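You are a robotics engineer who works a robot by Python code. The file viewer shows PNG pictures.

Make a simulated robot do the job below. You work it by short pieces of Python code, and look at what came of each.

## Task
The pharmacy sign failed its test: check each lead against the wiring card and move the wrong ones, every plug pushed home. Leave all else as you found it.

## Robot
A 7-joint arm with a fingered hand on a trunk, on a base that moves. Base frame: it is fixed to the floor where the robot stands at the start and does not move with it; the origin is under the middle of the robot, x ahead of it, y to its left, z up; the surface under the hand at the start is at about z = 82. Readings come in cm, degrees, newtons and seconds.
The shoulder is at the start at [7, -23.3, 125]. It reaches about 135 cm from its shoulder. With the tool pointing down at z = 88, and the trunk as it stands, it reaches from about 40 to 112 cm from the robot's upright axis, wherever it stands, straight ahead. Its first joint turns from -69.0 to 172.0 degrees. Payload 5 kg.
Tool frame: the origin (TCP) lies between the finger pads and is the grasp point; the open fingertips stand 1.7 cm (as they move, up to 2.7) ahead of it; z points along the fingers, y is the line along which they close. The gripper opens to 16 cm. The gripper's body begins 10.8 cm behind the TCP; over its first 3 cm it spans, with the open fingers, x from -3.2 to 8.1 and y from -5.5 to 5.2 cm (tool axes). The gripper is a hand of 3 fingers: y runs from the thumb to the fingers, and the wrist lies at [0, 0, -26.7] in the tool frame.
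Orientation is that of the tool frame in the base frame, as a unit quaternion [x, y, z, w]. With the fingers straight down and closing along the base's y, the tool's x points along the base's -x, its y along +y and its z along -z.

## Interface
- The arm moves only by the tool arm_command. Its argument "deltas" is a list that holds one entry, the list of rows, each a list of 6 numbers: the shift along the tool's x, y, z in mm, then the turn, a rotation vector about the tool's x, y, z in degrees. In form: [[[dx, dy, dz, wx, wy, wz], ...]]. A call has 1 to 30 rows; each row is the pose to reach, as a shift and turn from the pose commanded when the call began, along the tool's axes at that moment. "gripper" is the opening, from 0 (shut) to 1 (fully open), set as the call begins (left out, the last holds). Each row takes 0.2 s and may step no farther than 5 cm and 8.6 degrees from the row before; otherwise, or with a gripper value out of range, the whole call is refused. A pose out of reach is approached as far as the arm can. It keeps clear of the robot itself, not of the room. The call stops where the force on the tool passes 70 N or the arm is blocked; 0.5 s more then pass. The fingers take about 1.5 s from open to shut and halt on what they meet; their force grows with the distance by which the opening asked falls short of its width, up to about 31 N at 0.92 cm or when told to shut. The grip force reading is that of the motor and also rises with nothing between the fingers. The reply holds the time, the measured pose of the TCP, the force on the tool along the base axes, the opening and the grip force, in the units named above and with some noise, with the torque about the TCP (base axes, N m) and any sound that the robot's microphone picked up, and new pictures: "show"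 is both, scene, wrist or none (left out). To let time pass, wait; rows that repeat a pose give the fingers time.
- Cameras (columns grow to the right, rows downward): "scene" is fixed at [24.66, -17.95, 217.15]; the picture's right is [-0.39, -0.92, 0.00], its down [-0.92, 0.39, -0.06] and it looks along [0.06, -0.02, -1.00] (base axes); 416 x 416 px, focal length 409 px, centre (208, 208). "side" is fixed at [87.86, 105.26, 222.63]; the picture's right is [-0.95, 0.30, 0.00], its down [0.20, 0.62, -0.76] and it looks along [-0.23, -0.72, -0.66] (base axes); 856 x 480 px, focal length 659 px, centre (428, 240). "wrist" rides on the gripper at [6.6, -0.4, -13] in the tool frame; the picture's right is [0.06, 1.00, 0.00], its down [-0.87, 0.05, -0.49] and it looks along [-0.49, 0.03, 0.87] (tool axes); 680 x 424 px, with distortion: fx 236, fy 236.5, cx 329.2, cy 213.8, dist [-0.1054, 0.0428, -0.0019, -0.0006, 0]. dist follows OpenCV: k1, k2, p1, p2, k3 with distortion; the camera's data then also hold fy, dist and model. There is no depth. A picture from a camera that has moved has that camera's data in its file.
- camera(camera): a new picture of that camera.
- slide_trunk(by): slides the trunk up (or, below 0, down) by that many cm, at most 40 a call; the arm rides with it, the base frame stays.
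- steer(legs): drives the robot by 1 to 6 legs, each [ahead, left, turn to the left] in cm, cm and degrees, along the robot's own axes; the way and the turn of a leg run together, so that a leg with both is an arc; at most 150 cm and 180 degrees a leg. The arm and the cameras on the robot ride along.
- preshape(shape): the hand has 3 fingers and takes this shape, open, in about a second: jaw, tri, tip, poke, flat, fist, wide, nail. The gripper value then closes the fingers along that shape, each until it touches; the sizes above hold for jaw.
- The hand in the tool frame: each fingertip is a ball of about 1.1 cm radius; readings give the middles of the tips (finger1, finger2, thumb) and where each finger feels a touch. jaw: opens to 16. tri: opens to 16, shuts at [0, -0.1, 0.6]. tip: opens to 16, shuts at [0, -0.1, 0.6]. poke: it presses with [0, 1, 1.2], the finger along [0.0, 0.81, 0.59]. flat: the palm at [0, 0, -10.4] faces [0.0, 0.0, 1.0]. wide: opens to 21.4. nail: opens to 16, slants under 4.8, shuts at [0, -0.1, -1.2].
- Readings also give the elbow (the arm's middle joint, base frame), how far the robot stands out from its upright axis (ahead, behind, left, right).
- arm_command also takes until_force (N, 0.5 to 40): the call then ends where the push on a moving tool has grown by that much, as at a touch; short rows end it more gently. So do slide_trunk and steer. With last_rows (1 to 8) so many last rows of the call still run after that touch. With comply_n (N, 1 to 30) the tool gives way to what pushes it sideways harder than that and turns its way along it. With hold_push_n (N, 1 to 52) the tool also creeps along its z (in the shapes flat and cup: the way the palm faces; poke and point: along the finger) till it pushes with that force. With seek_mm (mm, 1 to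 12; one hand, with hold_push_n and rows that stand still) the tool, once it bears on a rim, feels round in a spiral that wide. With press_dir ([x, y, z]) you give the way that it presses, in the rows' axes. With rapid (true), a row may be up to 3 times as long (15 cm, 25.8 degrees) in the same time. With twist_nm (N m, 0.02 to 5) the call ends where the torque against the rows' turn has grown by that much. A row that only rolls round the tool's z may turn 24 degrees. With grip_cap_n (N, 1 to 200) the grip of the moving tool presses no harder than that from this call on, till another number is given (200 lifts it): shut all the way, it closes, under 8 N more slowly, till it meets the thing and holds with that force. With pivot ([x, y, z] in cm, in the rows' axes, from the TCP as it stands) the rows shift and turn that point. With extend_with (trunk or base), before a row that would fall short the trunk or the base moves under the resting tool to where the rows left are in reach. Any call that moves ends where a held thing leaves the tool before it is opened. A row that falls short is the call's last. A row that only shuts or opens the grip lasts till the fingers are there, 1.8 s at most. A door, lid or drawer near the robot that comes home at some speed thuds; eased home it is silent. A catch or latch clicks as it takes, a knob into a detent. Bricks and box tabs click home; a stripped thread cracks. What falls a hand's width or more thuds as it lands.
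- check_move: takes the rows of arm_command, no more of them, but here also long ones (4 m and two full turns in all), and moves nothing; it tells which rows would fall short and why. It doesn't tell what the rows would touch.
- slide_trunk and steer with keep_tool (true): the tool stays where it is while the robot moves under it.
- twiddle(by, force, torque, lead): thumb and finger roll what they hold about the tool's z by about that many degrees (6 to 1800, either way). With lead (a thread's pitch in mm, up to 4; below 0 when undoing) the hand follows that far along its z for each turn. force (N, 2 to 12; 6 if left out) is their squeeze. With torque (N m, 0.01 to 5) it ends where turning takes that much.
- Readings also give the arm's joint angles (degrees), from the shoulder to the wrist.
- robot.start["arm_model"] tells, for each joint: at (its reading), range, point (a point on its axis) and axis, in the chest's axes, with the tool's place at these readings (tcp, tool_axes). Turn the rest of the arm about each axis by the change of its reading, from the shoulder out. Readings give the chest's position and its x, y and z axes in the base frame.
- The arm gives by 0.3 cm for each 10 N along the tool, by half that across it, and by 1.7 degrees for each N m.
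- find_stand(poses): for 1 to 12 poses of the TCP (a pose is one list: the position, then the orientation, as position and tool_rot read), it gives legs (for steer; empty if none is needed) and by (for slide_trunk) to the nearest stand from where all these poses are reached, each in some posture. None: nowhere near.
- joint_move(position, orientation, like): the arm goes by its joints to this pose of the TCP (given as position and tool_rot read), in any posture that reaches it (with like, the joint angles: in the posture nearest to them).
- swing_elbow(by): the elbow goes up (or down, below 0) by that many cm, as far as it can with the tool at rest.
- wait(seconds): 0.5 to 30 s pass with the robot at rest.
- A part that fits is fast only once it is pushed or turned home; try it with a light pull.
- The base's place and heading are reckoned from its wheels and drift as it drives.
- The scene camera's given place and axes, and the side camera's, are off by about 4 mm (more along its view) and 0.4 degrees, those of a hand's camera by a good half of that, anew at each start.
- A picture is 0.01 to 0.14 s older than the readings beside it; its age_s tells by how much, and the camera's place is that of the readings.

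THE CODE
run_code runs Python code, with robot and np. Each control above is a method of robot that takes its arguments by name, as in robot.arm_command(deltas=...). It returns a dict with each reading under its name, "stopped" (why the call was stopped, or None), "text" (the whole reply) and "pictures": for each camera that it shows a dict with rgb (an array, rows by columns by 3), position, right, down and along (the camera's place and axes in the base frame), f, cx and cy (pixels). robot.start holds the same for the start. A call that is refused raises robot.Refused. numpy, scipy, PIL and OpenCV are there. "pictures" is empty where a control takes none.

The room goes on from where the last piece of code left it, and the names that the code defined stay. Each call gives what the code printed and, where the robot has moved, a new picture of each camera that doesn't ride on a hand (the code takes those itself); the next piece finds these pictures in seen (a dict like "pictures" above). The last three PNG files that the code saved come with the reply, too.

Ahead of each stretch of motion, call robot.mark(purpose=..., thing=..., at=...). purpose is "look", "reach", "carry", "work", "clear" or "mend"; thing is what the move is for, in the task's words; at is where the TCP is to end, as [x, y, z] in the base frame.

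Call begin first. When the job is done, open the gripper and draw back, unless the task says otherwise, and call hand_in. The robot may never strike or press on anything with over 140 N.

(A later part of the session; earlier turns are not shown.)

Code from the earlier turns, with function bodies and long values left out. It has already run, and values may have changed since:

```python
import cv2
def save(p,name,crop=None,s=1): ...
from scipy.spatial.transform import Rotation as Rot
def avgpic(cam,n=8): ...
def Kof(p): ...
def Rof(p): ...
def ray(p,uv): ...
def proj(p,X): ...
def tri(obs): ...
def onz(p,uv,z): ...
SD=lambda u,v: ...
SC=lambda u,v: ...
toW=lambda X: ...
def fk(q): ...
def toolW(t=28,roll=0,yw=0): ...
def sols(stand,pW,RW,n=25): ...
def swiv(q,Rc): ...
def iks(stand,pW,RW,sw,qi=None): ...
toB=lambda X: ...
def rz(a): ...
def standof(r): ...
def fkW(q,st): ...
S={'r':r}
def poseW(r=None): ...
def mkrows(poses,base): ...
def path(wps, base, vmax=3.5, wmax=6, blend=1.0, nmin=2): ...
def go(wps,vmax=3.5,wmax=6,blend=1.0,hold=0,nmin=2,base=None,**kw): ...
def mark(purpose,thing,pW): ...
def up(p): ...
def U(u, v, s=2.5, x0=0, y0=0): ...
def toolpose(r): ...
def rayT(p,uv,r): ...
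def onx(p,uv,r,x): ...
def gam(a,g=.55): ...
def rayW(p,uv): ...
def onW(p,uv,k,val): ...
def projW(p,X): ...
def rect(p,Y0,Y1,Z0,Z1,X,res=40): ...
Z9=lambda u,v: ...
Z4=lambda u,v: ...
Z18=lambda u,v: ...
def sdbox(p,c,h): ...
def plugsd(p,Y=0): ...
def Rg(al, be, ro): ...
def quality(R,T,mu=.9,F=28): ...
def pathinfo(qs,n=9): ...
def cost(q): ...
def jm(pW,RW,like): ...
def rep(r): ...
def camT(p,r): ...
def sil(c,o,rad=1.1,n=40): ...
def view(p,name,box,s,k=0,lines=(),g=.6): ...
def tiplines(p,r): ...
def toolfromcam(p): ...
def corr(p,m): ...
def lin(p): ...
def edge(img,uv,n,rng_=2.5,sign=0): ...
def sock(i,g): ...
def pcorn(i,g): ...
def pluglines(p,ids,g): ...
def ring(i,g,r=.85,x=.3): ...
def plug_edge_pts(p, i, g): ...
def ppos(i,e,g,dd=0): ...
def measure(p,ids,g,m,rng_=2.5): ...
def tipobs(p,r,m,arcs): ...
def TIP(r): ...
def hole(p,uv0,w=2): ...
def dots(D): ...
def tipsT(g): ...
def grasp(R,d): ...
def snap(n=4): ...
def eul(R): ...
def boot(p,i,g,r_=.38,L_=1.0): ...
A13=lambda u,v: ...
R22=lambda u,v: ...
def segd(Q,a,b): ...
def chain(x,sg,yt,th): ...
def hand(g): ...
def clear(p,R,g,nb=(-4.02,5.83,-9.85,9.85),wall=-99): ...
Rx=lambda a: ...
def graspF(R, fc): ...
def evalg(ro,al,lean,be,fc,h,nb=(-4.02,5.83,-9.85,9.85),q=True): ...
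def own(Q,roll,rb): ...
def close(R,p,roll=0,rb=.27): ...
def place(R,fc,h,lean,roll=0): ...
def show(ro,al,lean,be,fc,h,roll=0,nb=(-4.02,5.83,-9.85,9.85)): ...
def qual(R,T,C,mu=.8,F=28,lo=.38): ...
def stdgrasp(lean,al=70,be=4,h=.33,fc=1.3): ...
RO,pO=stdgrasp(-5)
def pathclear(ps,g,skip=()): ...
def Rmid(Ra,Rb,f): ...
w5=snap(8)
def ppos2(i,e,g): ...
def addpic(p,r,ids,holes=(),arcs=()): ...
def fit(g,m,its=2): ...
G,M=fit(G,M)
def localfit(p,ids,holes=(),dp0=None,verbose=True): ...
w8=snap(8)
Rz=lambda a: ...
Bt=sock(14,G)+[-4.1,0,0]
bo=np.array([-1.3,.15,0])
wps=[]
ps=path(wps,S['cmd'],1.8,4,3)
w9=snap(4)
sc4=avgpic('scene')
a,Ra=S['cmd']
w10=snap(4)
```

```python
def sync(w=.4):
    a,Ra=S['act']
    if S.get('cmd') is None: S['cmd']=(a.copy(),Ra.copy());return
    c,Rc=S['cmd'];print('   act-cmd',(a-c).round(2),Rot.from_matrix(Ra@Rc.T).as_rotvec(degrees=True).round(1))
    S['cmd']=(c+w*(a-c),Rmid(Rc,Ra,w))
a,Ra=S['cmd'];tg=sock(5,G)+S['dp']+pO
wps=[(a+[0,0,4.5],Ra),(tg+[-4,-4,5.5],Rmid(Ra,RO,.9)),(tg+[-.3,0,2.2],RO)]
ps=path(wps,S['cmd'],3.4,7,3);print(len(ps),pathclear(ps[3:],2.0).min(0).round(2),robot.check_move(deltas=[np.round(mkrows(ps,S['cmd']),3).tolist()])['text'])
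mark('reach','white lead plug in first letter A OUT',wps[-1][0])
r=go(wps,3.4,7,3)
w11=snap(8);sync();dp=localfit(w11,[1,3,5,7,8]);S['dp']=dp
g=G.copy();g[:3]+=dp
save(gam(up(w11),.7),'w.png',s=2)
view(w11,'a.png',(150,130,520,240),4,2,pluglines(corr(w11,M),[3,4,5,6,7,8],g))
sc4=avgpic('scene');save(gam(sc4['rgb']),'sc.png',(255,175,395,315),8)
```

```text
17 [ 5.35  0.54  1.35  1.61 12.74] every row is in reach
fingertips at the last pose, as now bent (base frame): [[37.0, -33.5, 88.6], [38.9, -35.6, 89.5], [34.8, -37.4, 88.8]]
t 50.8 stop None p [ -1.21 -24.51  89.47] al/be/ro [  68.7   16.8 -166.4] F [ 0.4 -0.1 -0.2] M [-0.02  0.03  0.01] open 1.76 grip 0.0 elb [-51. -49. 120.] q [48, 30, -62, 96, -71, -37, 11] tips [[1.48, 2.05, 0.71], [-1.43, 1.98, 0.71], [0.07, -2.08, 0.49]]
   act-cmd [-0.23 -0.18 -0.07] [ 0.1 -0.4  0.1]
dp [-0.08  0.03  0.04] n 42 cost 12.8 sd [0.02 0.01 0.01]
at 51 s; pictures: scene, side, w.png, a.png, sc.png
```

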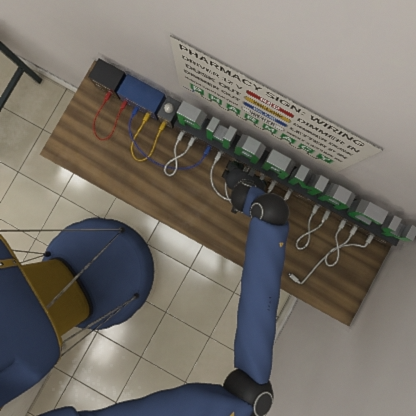

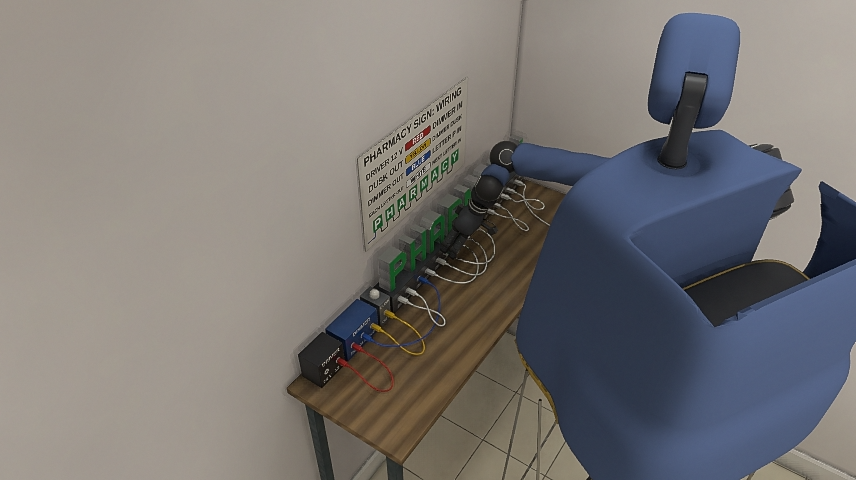

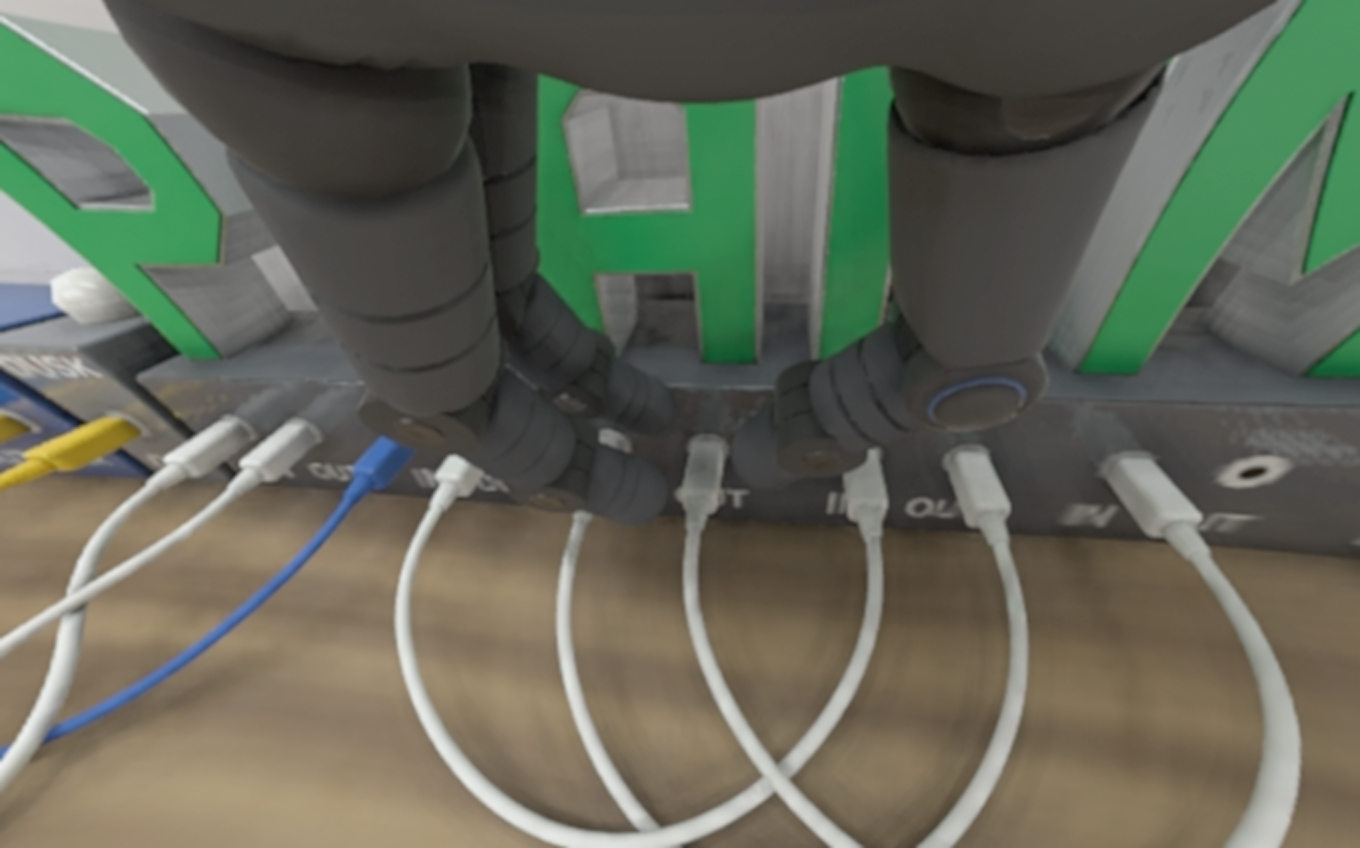

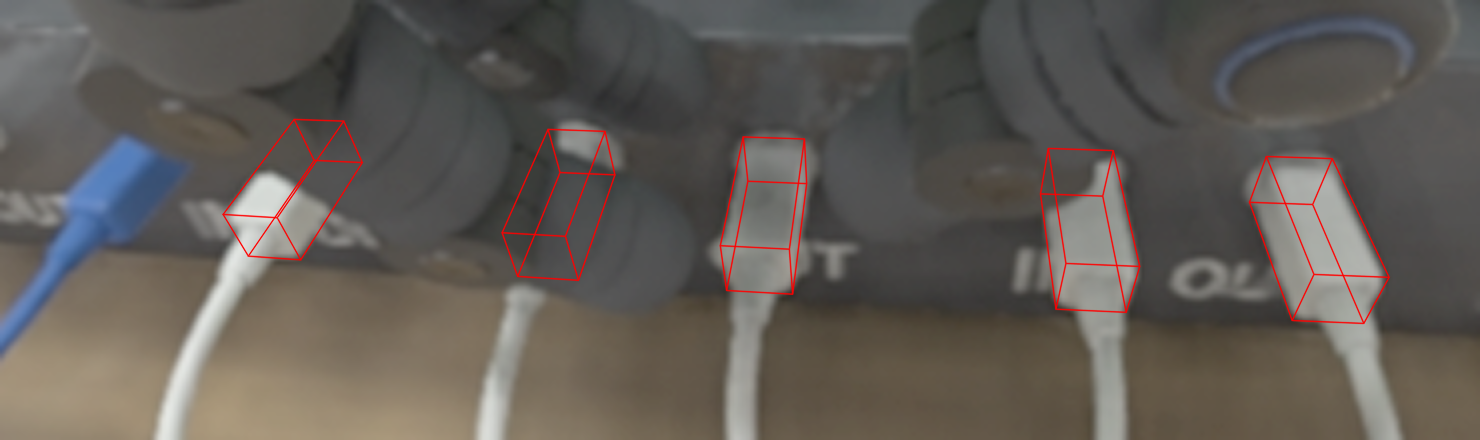

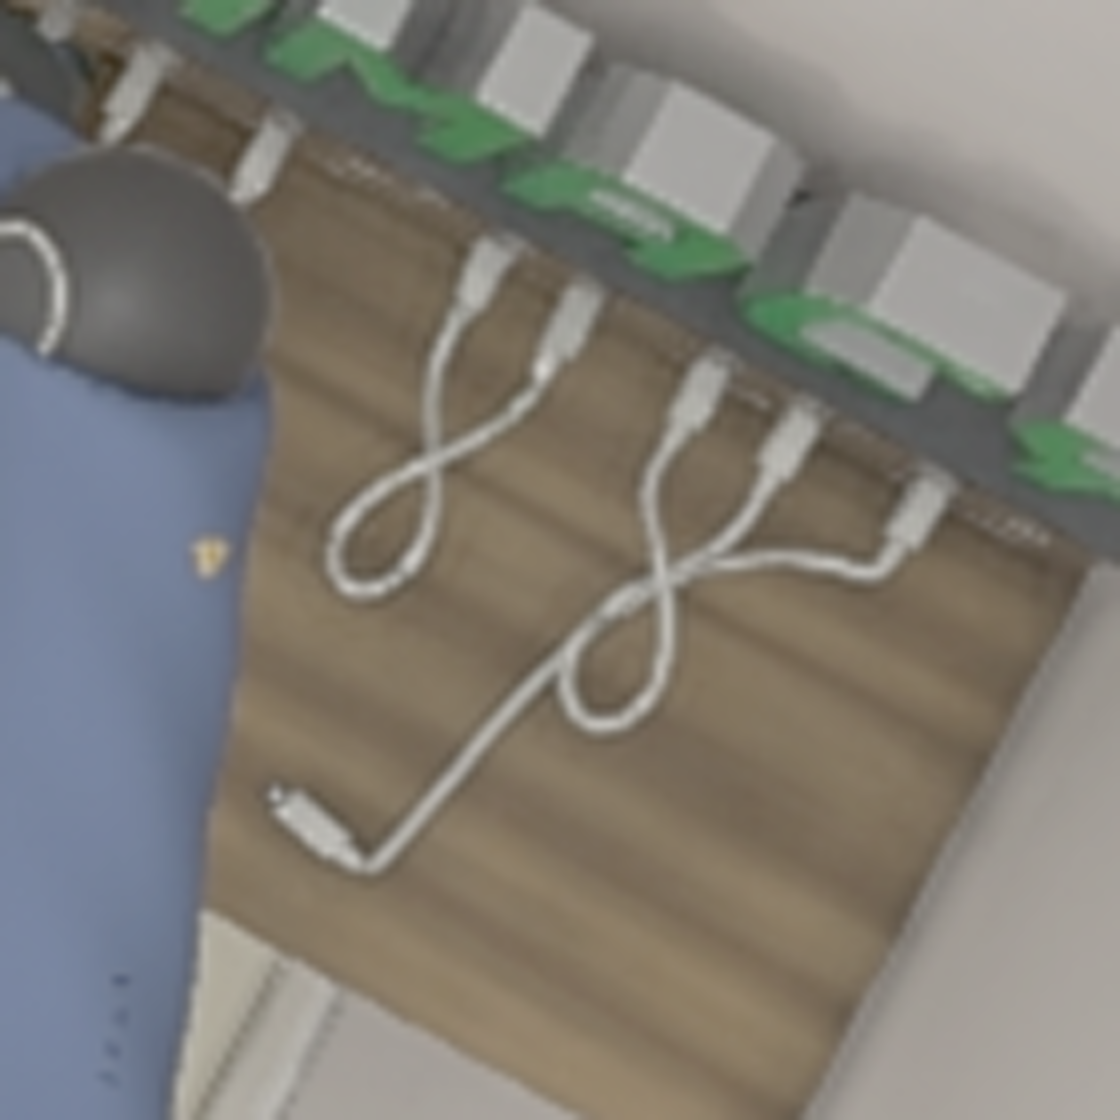

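```python
def grab(i,name,R=None,p=None):
    R=RO if R is None else R;p=pO if p is None else p
    tg=sock(i,G)+S['dp']+p
    mark('reach',name,tg)
    r=go([(tg+[0,0,1],R),(tg+[.04,0,0],R)],vmax=.7,until_force=4)
    if r['stopped']: snap();return False
    mark('work',name,tg)
    r=rep(robot.arm_command(deltas=[[[0]*6]],gripper=0,grip_cap_n=20))
    w=snap(4);S['wg']=w;S['rel']=(S['act'][0]-sock(i,G)-S['dp'],S['act'][1].copy());print('   rel',S['rel'][0].round(2),'plan',p.round(2));sync()
    view(w,'g.png',(250,140,400,250),6,2,g=.6)
    return True
def pull(name):
    c,R=S['cmd'];mark('work',name,c+[-1.6,0,0])
    r=go([(c+[-1.6,0,0],R)],vmax=.6,until_force=25);return r
def carry(j,name,dl=0,lift=3.2,back=2.8,out=1.75):
    rel,Rr=S['rel'];Q=Rx(-dl);c,R=S['cmd'];tg=sock(j,G)+S['dp']+Q@rel;Rt=Q@Rr;sg=np.sign(tg[1]-c[1])
    wps=[(c+[-(back-1.6)*.6,0,lift*.75],R),(c+[-(back-1.6),sg*2,lift],R),(tg+[-back,-sg*2,lift],Rt),(tg+[-out-.3,0,lift*.6],Rt),(tg+[-out,0,0],Rt)]
    mark('carry',name,wps[-1][0]);S['ins']=(Q@rel,Rt)
    return go(wps,2.2,5,1.5)
nm='white lead plug from first letter A OUT'
if grab(5,nm):
    r=pull(nm)
    if not r['stopped']:
        S['dp']=np.array([-.01,0,.16])
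        r=carry(9,nm)
        w12=snap(8);sync();dp=localfit(w12,[5][:0]+[4,12],[9]);g=G.copy();g[:3]+=dp
        view(w12,'b.png',(250,140,400,250),6,2,[(projW(corr(w12,M),ring(9,g)),(255,0,0))],g=.6)
        save(gam(up(w12),.7),'w.png',s=2)
```

```text
t 52.2 stop None p [ -0.76 -24.28  87.27] al/be/ro [  68.7   16.9 -166.4] F [-4.1  0.   0.6] M [0.02 0.03 0.08] open 1.78 grip 0.1 elb [-52. -48. 119.] q [47, 29, -63, 94, -68, -38, 8] tips [[1.48, 2.05, 0.71], [-1.48, 1.95, 0.5], [0.07, -2.08, 0.49]]
   > touch: [-, [-2.23, 1.8, 1.76], -]
t 53.3 stop None p [ -0.78 -24.38  87.26] al/be/ro [  68.8   16.9 -166.6] F [-5.2  1.3  0.5] M [0.03 0.02 0.09] open 0.35 grip 19.5 elb [-52. -48. 119.] q [47, 29, -63, 94, -68, -38, 8] tips [[1.47, 1.28, 0.72], [-1.57, 1.46, 0.69], [0.02, -1.3, 0.52]]
   > mean force: [-1.85, 3.77, 0.69]
   > touch: [[1.44, 0.52, 0.51], [-1.84, 0.99, 1.35], [-0.02, -0.47, 0.63]]
   rel [-2.71 -0.32  0.84] plan [-2.79 -0.15  0.84]
   act-cmd [ 0.04 -0.17  0.01] [ 0.1 -0.4  0.4]
t 54.6 stop None p [ -2.28 -24.39  87.09] al/be/ro [  69.    16.6 -166.6] F [-0.2  0.3 -0.1] M [-0.01  0.01  0.  ] open 0.33 grip 13.7 elb [-53. -48. 118.] q [46, 30, -63, 96, -69, -38, 9] tips [[1.47, 1.28, 0.72], [-1.57, 1.46, 0.69], [0.02, -1.3, 0.52]]
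   > touch: [[1.4, 0.43, 0.29], [-1.48, 0.69, 0.86], [-0.07, -0.37, 0.61]]
   > heard: pop
t 58.1 stop None p [ -2.47 -44.04  87.43] al/be/ro [  68.5   16.3 -167. ] F [-0.  -0.4  0. ] M [0.02 0.02 0.01] open 0.33 grip 14.1 elb [-58. -54. 123.] q [48, 39, -58, 85, -65, -26, -8] tips [[1.47, 1.28, 0.72], [-1.57, 1.46, 0.69], [0.02, -1.3, 0.52]]
   > touch: [[1.37, 0.46, 0.41], [-1.39, 0.69, 0.74], [0.02, -0.38, 0.55]]
   act-cmd [-0.14 -0.07  0.15] [-0.3 -0.2 -0.2]
dp [-0.07 -0.03  0.2 ] n 19 cost 3.5 sd [0.02 0.01 0.01]
at 58 s; pictures: scene, side, g.png, b.png, w.png
```

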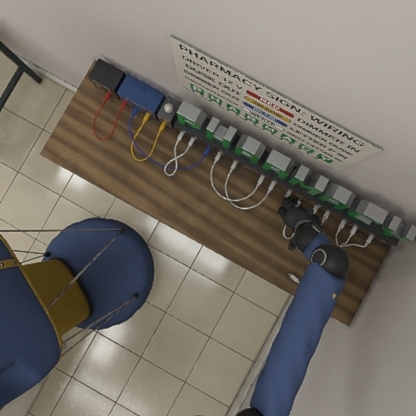

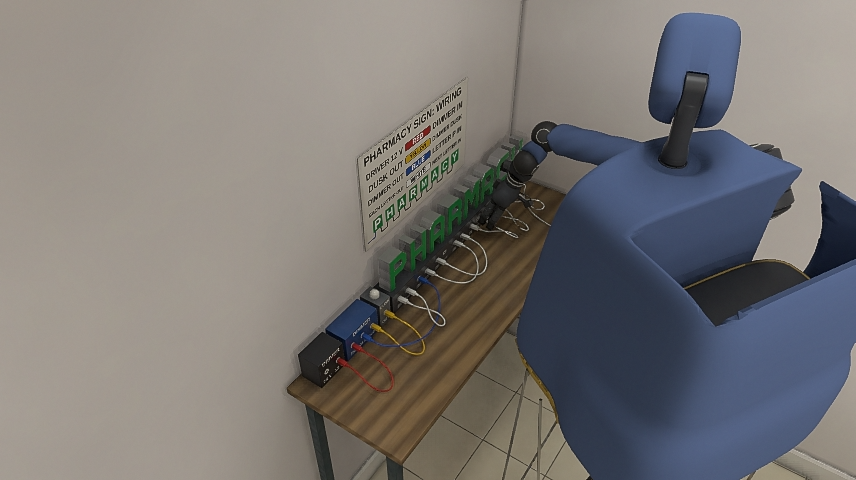

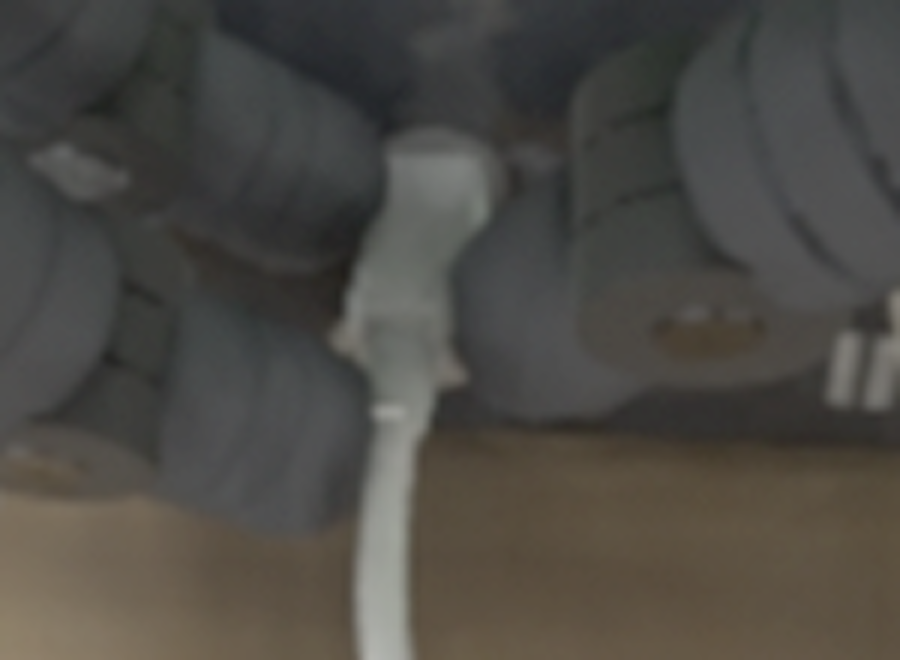

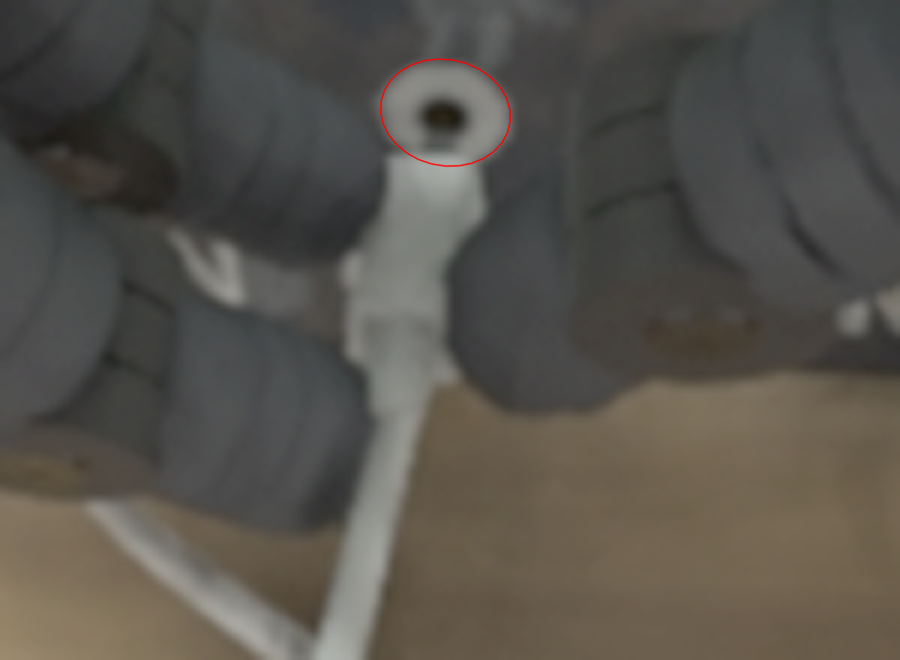

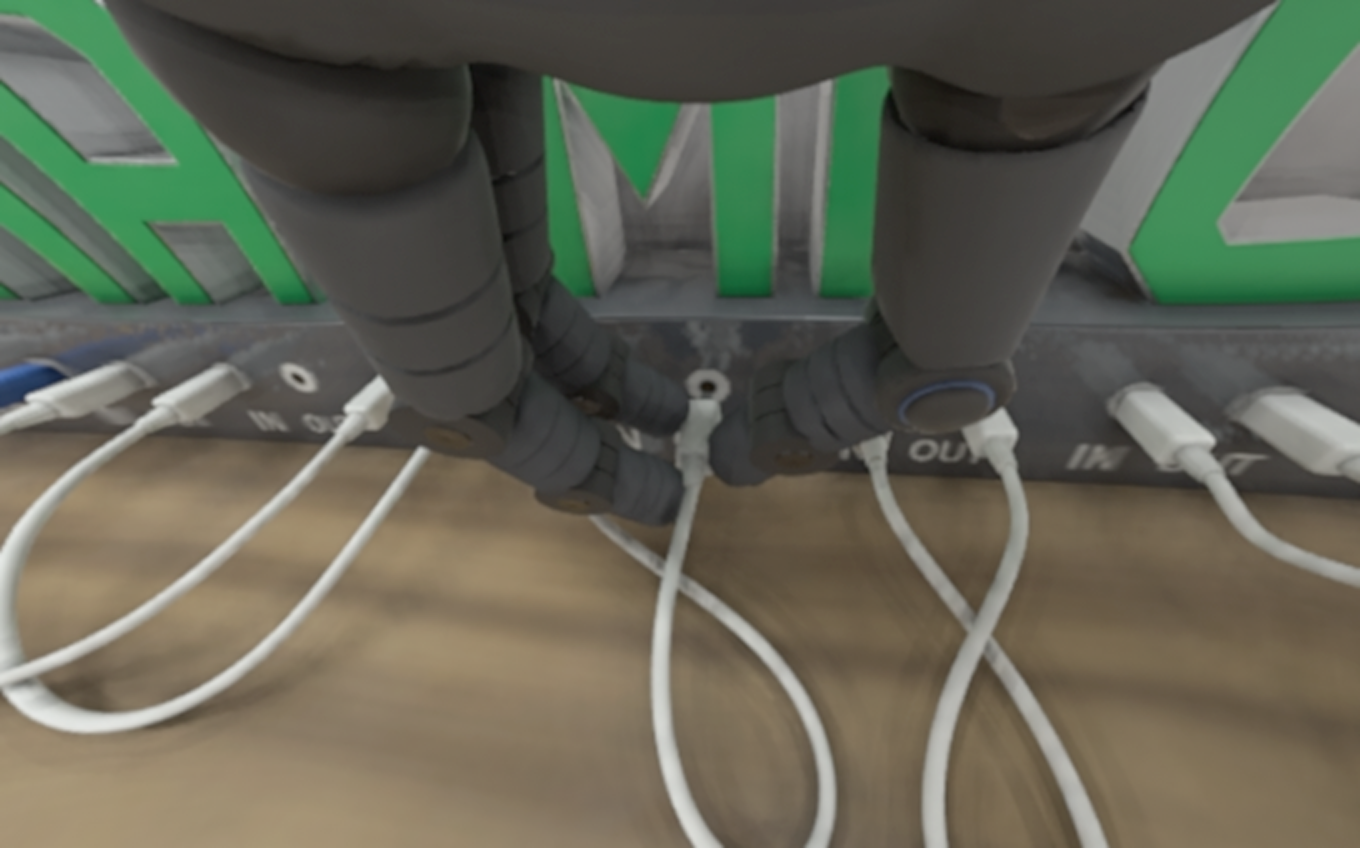

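```python
S['dp']=dp
def push(j,name,extra=.4,F=14):
    rel,Rt=S['ins'];tg=sock(j,G)+S['dp']+rel;a=S['act'][0];c,Rc=S['cmd'];off=(c-a)*[0,1,1]
    print('   lateral corr',(tg-a).round(2))
    mark('work',name,tg)
    r=go([(tg+off+[-1.3,0,0],Rt),(tg+off+[extra,0,0],Rt)],vmax=.3,blend=.2,until_force=F)
    w=snap(4);print('   short of seat',(tg-S['act'][0]).round(2));view(w,'b.png',(250,140,400,250),6,2,g=.6)
    return r
r=push(9,nm)
```

```text
lateral corr [ 1.83  0.04 -0.12]
t 60.9 stop stopped in row 10: the force on the tool changed by as much as was asked; the commanded pose now lies on the row's line, as far along as the tool got p [ -1.   -44.18  87.37] al/be/ro [  68.8   17.2 -166.3] F [-2.3  1.4  0. ] M [ 0.01 -0.02  0.02] open 0.34 grip 19.7 elb [-56. -53. 123.] q [50, 37, -59, 82, -65, -26, -8] tips [[1.5, 1.2, 0.66], [-1.57, 1.46, 0.69], [0.02, -1.3, 0.52]]
   > touch: [[1.34, 0.48, 0.37], [-1.5, 0.8, 0.72], [0.0, -0.43, 0.55]]
   > heard: snap
   > stopped in row 10: the force on the tool changed by as much as was asked; the commanded pose now lies on the row's line, as far along as the tool got
   short of seat [0.15 0.11 0.19]
at 61 s; pictures: scene, side, b.png
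```

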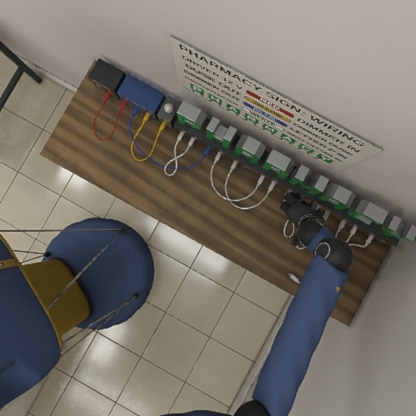

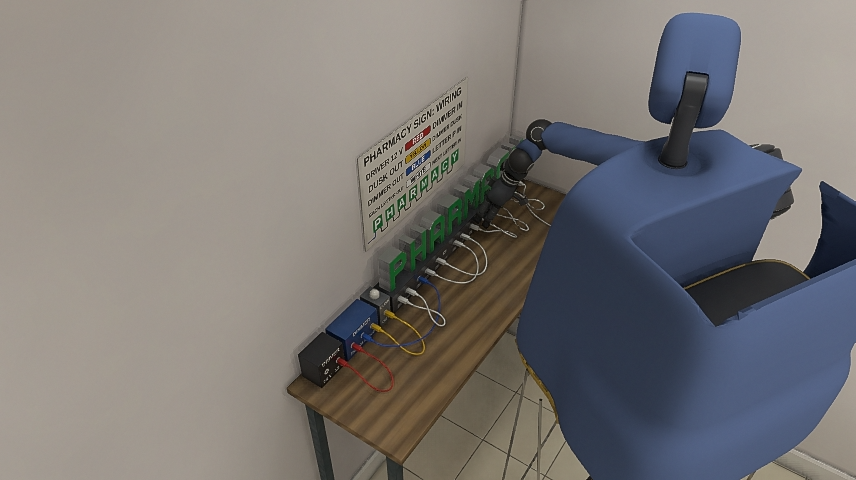

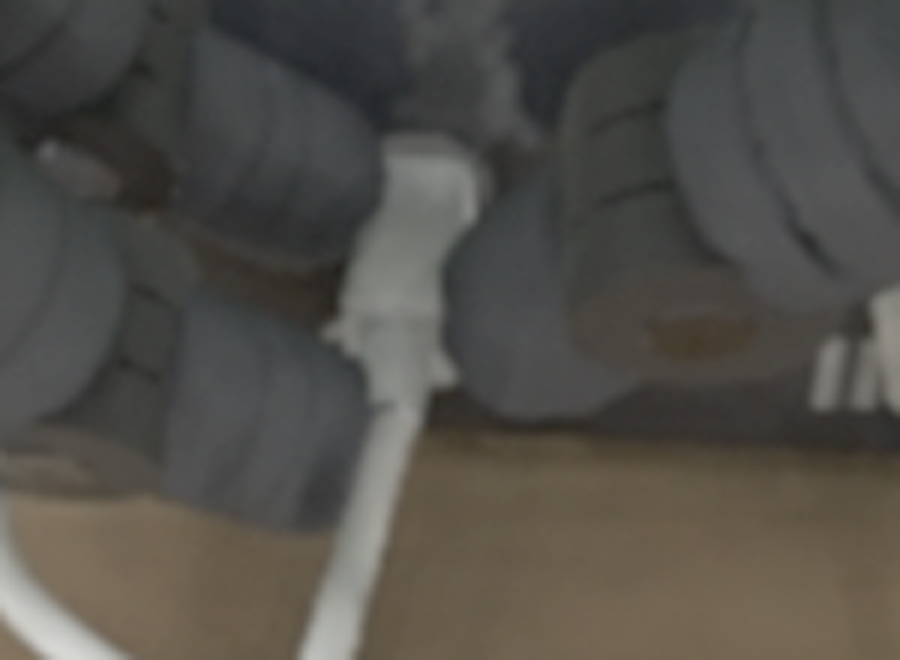

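```python
pO=np.array([-2.93,-.15,.78])
def hover(i,name,R=None,p=None,lift=3.2,op=1.7,ids=None,holes=()):
    R=RO if R is None else R;p=pO if p is None else p
    sync();c,Rc=S['cmd'];tg=sock(i,G)+S['dp']+p;sg=np.sign(tg[1]-c[1])
    wps=[(c+[-.25,0,lift*.8],Rc),(c+[-.8,sg*1.5,lift+.3],Rc),(tg+[-.8,-sg*1.5,lift+.3],R),(tg+[-.2,0,2.2],R)]
    ps=[S['cmd']]+path(wps,S['cmd'],2.8,6,1.5);mark('reach',name,wps[-1][0])
    r=rep(robot.arm_command(deltas=[np.round(mkrows(ps,S['cmd']),3).tolist()],gripper=op/16));S['cmd']=None if r['stopped'] else ps[-1]
    w=snap(8);sync();S['dp']=localfit(w,ids,holes);g=G.copy();g[:3]+=S['dp']
    view(w,'a.png',(60,100,620,260),2.5,2,pluglines(corr(w,M),ids,g)+[(projW(corr(w,M),ring(j,g)),(255,0,0)) for j in holes],g=.7)
    return r
S['dp']=np.array([-.08,.03,.04])
nm='white lead plug in letter H OUT'
r=hover(3,nm,ids=[3,6,7],holes=[5])
save(gam(up(S['p']),.7),'w.png',s=2)
```

```text
t 65.2 stop None p [ -0.78 -14.18  89.4 ] al/be/ro [  69.2   16.4 -166.6] F [ 0.1 -0.1  0.1] M [-0.    0.01 -0.03] open 1.82 grip 0.0 elb [-46. -45. 119.] q [50, 24, -70, 98, -72, -41, 22] tips [[1.57, 1.84, 0.56], [-1.56, 1.9, 0.63], [-0.05, -2.02, 0.45]]
   act-cmd [ 0.27  0.09 -0.22] [-0.2 -0.  -0.2]
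dp [-0.1  -0.04 -0.07] n 18 cost 5.1 sd [0.02 0.01 0.01]
at 65 s; pictures: scene, side, a.png, w.png
```

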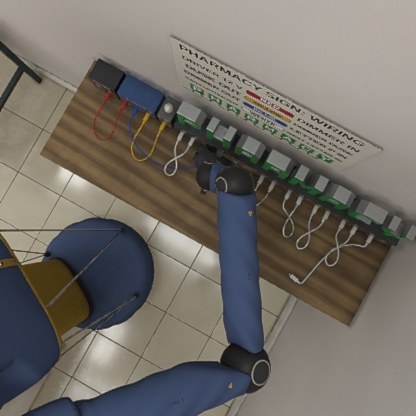

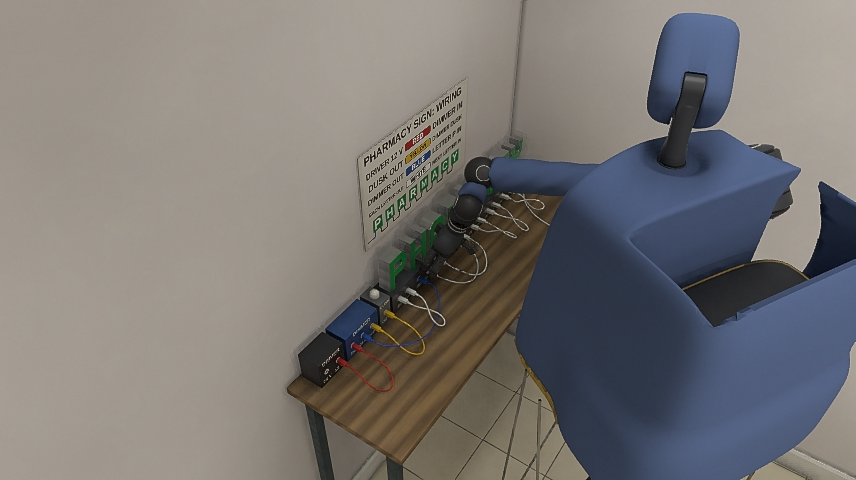

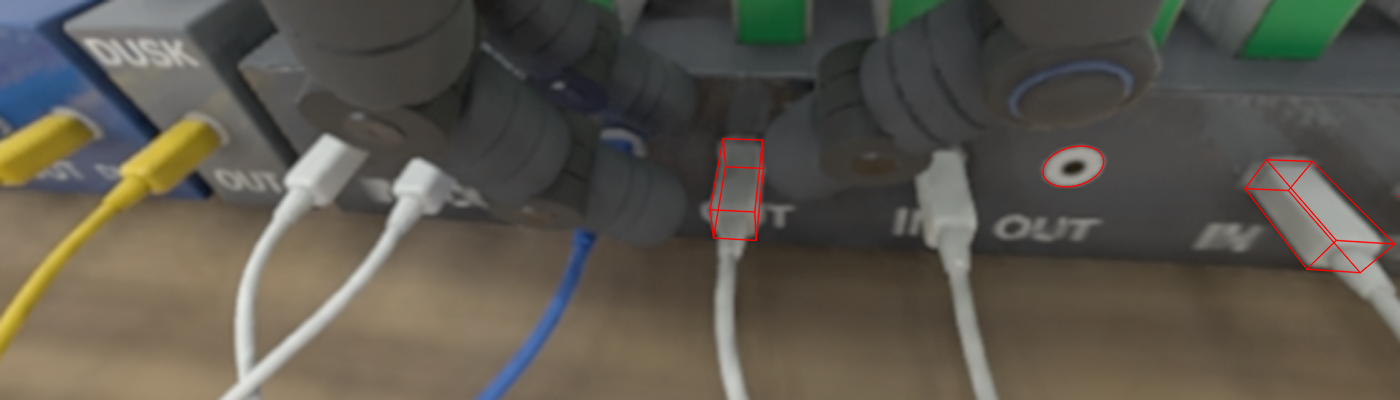

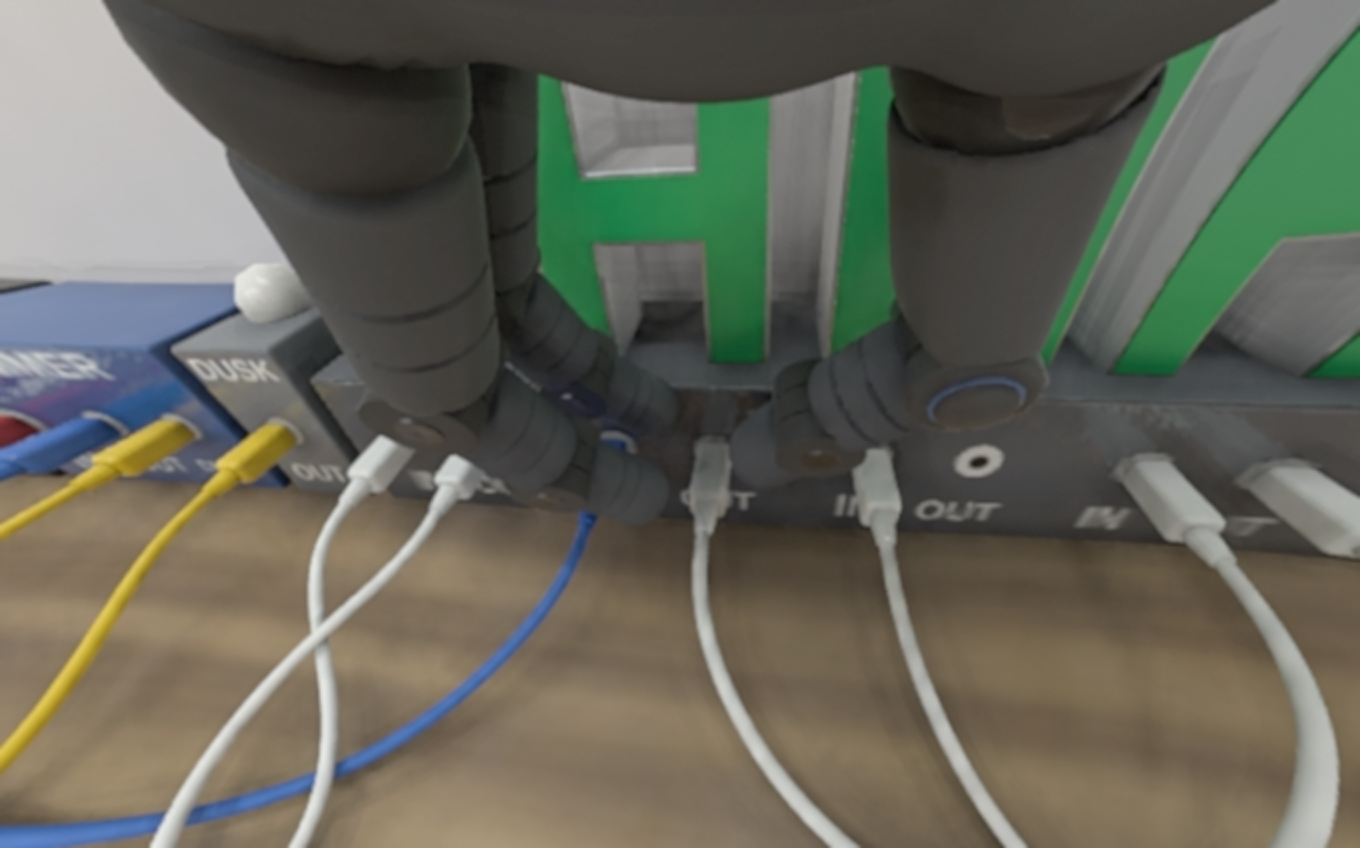

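```python
def slip(wa,wb):
    # shift of the held plug between two wrist pictures (raw px)
    def m(w):
        a=w['rgb'].astype(float).mean(2);return cv2.resize(a[175:226,312:346].astype(np.float32),None,fx=5,fy=5,interpolation=cv2.INTER_CUBIC)
    A,B=m(wa),m(wb);T=A[20:-20,25:-25];c=cv2.matchTemplate(B,T,cv2.TM_CCOEFF_NORMED);j,i=np.unravel_index(c.argmax(),c.shape)
    return np.array([i-25,j-20])/5,float(c.max())
print(slip(S['wg'],w12))
def finish(j,name,ids,holes,dl=0,dp=None,**kw):
    r=pull(name)
    if r['stopped']: return r
    if dp is not None: S['dp']=np.array(dp,float)
    r=carry(j,name,dl,**kw)
    w=snap(8);sync();S['dp']=localfit(w,ids,holes);g=G.copy();g[:3]+=S['dp'];sh,cc=slip(S['wg'],w);print('   slip px',sh,round(cc,2))
    view(w,'c.png',(250,140,400,250),6,2,[(projW(corr(w,M),ring(j,g)),(255,0,0))],g=.6)
    if not r['stopped'] and np.abs(sh).max()<=1.6 and cc>.8: r=push(j,name)
    return r
if grab(3,nm): r=finish(5,nm,[0,1,8],[5],dp=[-.08,.03,.04])
```

```text
(array([0.6, 0.2]), 0.8825709223747253)
t 67.1 stop None p [ -0.76 -14.47  87.12] al/be/ro [  69.1   16.1 -166.8] F [-0.4  0.3  1.2] M [-0.04 -0.02  0.  ] open 1.81 grip 0.0 elb [-47. -45. 119.] q [49, 24, -70, 97, -69, -42, 18] tips [[1.57, 1.84, 0.56], [-1.56, 1.9, 0.63], [-0.05, -2.02, 0.45]]
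t 68.2 stop None p [ -0.78 -14.48  87.12] al/be/ro [  69.1   16.4 -166.5] F [-0.6 -0.1  0.5] M [-0.01  0.06  0.03] open 0.62 grip 13.9 elb [-47. -45. 119.] q [49, 24, -70, 97, -69, -42, 18] tips [[1.49, 1.31, 0.57], [-1.5, 1.54, 0.57], [-0.03, -1.4, 0.53]]
   > mean force: [-0.25, 0.64, -0.08]
   > touch: [[1.33, 0.42, 0.44], [-1.71, 0.9, 1.0], [-0.01, -0.49, 0.68]]
   rel [-2.86 -0.33  0.84] plan [-2.93 -0.15  0.78]
   act-cmd [ 0.03 -0.18  0.06] [-0.2 -0.1 -0.1]
t 69.7 stop None p [ -2.4  -14.44  87.19] al/be/ro [  69.1   16.1 -166.7] F [0.4 1.5 0.6] M [-0.    0.03  0.02] open 0.63 grip 19.7 elb [-48. -46. 118.] q [48, 25, -70, 99, -70, -42, 20] tips [[1.5, 1.22, 0.6], [-1.54, 1.39, 0.6], [-0.07, -1.26, 0.46]]
   > touch: [[1.34, 0.5, 0.15], [-1.44, 0.57, 0.49], [-0.21, -0.43, 0.51]]
   > heard: pop
t 71.9 stop None p [ -2.49 -24.33  87.36] al/be/ro [  69.1   16.7 -166.2] F [ 0.6  0.6 -0.1] M [ 0.02 -0.02 -0.01] open 0.63 grip 19.9 elb [-52. -50. 120.] q [49, 31, -67, 96, -67, -36, 11] tips [[1.5, 1.22, 0.6], [-1.54, 1.39, 0.6], [-0.07, -1.26, 0.46]]
   > touch: [[1.18, 0.54, 0.19], [-1.41, 0.63, 0.66], [-0.04, -0.37, 0.58]]
   act-cmd [ 0.02  0.19 -0.03] [ 0.   0.2 -0. ]
dp [-0.08  0.02 -0.04] n 27 cost 6.0 sd [0.02 0.01 0.01]
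   slip px [ 0.6 -0.4] 0.85
   lateral corr [ 1.72 -0.19 -0.05]
t 74.4 stop None p [ -0.75 -24.44  87.33] al/be/ro [  69.2   17.5 -165.7] F [-9.5  1.2  1.1] M [0.   0.04 0.1 ] open 0.66 grip 19.8 elb [-51. -49. 120.] q [49, 30, -67, 94, -67, -36, 10] tips [[1.5, 1.22, 0.6], [-1.52, 1.44, 0.64], [-0.07, -1.26, 0.46]]
   > touch: [[1.34, 0.52, 0.21], [-1.66, 0.91, 0.81], [0.02, -0.38, 0.38]]
   > heard: snap
   short of seat [0.06 0.1  0.03]
at 74 s; pictures: scene, side, g.png, c.png, b.png
```

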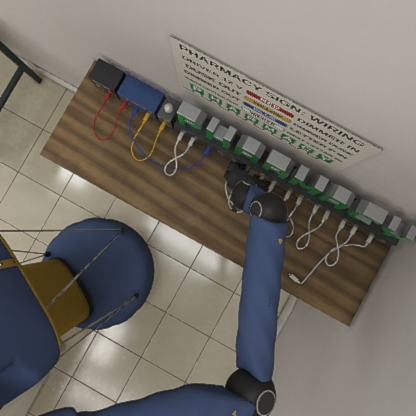

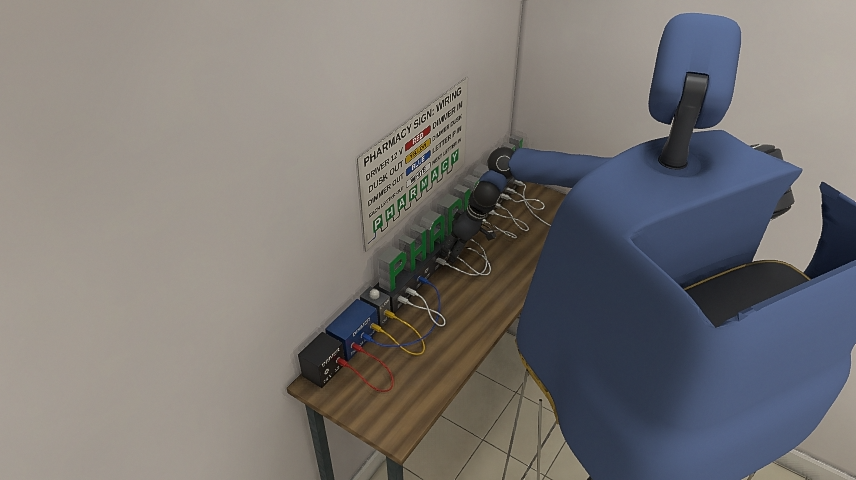

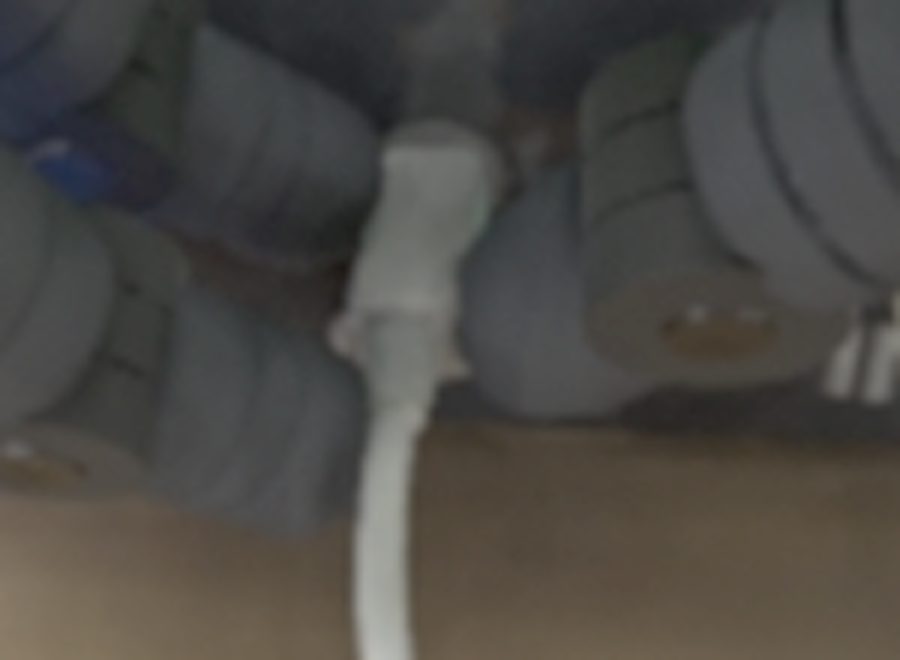

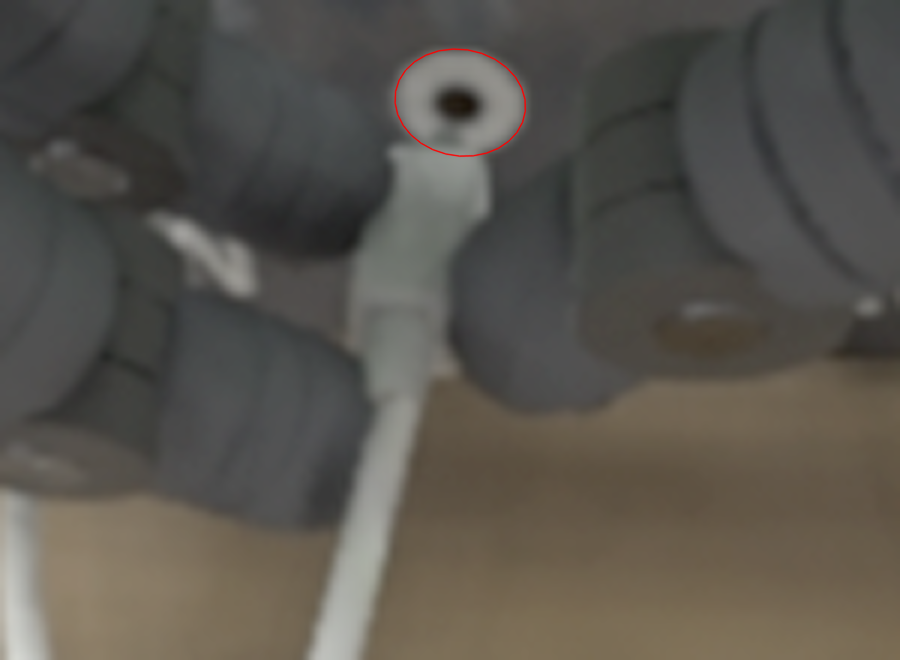

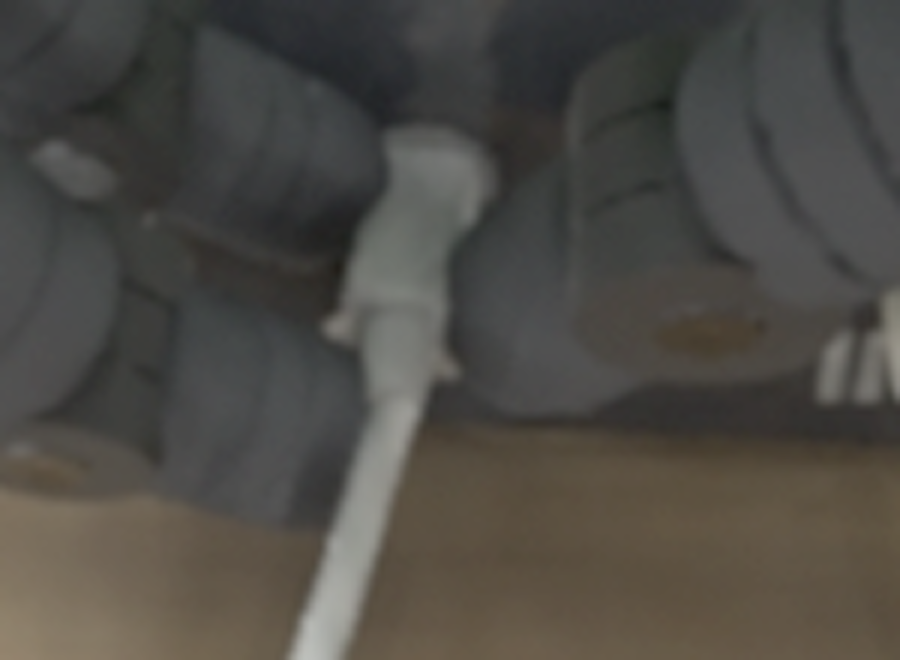

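```python
S['cmd']=None;S['dp']=np.array([-.1,-.04,-.07])
nm='blue lead plug in letter H IN'
r=hover(2,nm,ids=[4,5])
save(gam(up(S['p']),.7),'w.png',s=2)
```

```text
t 78.1 stop None p [ -0.64 -10.51  89.4 ] al/be/ro [  68.9   16.2 -166.6] F [-6.2 -0.6  1.9] M [-0.01  0.02  0.05] open 1.74 grip 0.0 elb [-44. -44. 120.] q [52, 22, -74, 99, -71, -42, 26] tips [[1.53, 1.88, 0.63], [-1.5, 1.57, 0.48], [-0.01, -2.1, 0.51]]
   > touch: [-, [-2.15, 1.37, 1.63], -]
   act-cmd [ 0.34 -0.08  0.03] [-0.2 -0.3 -0.3]
dp [-0.26  0.06  0.25] n 16 cost 8.9 sd [0.04 0.05 0.06]
at 78 s; pictures: scene, side, a.png, w.png
```

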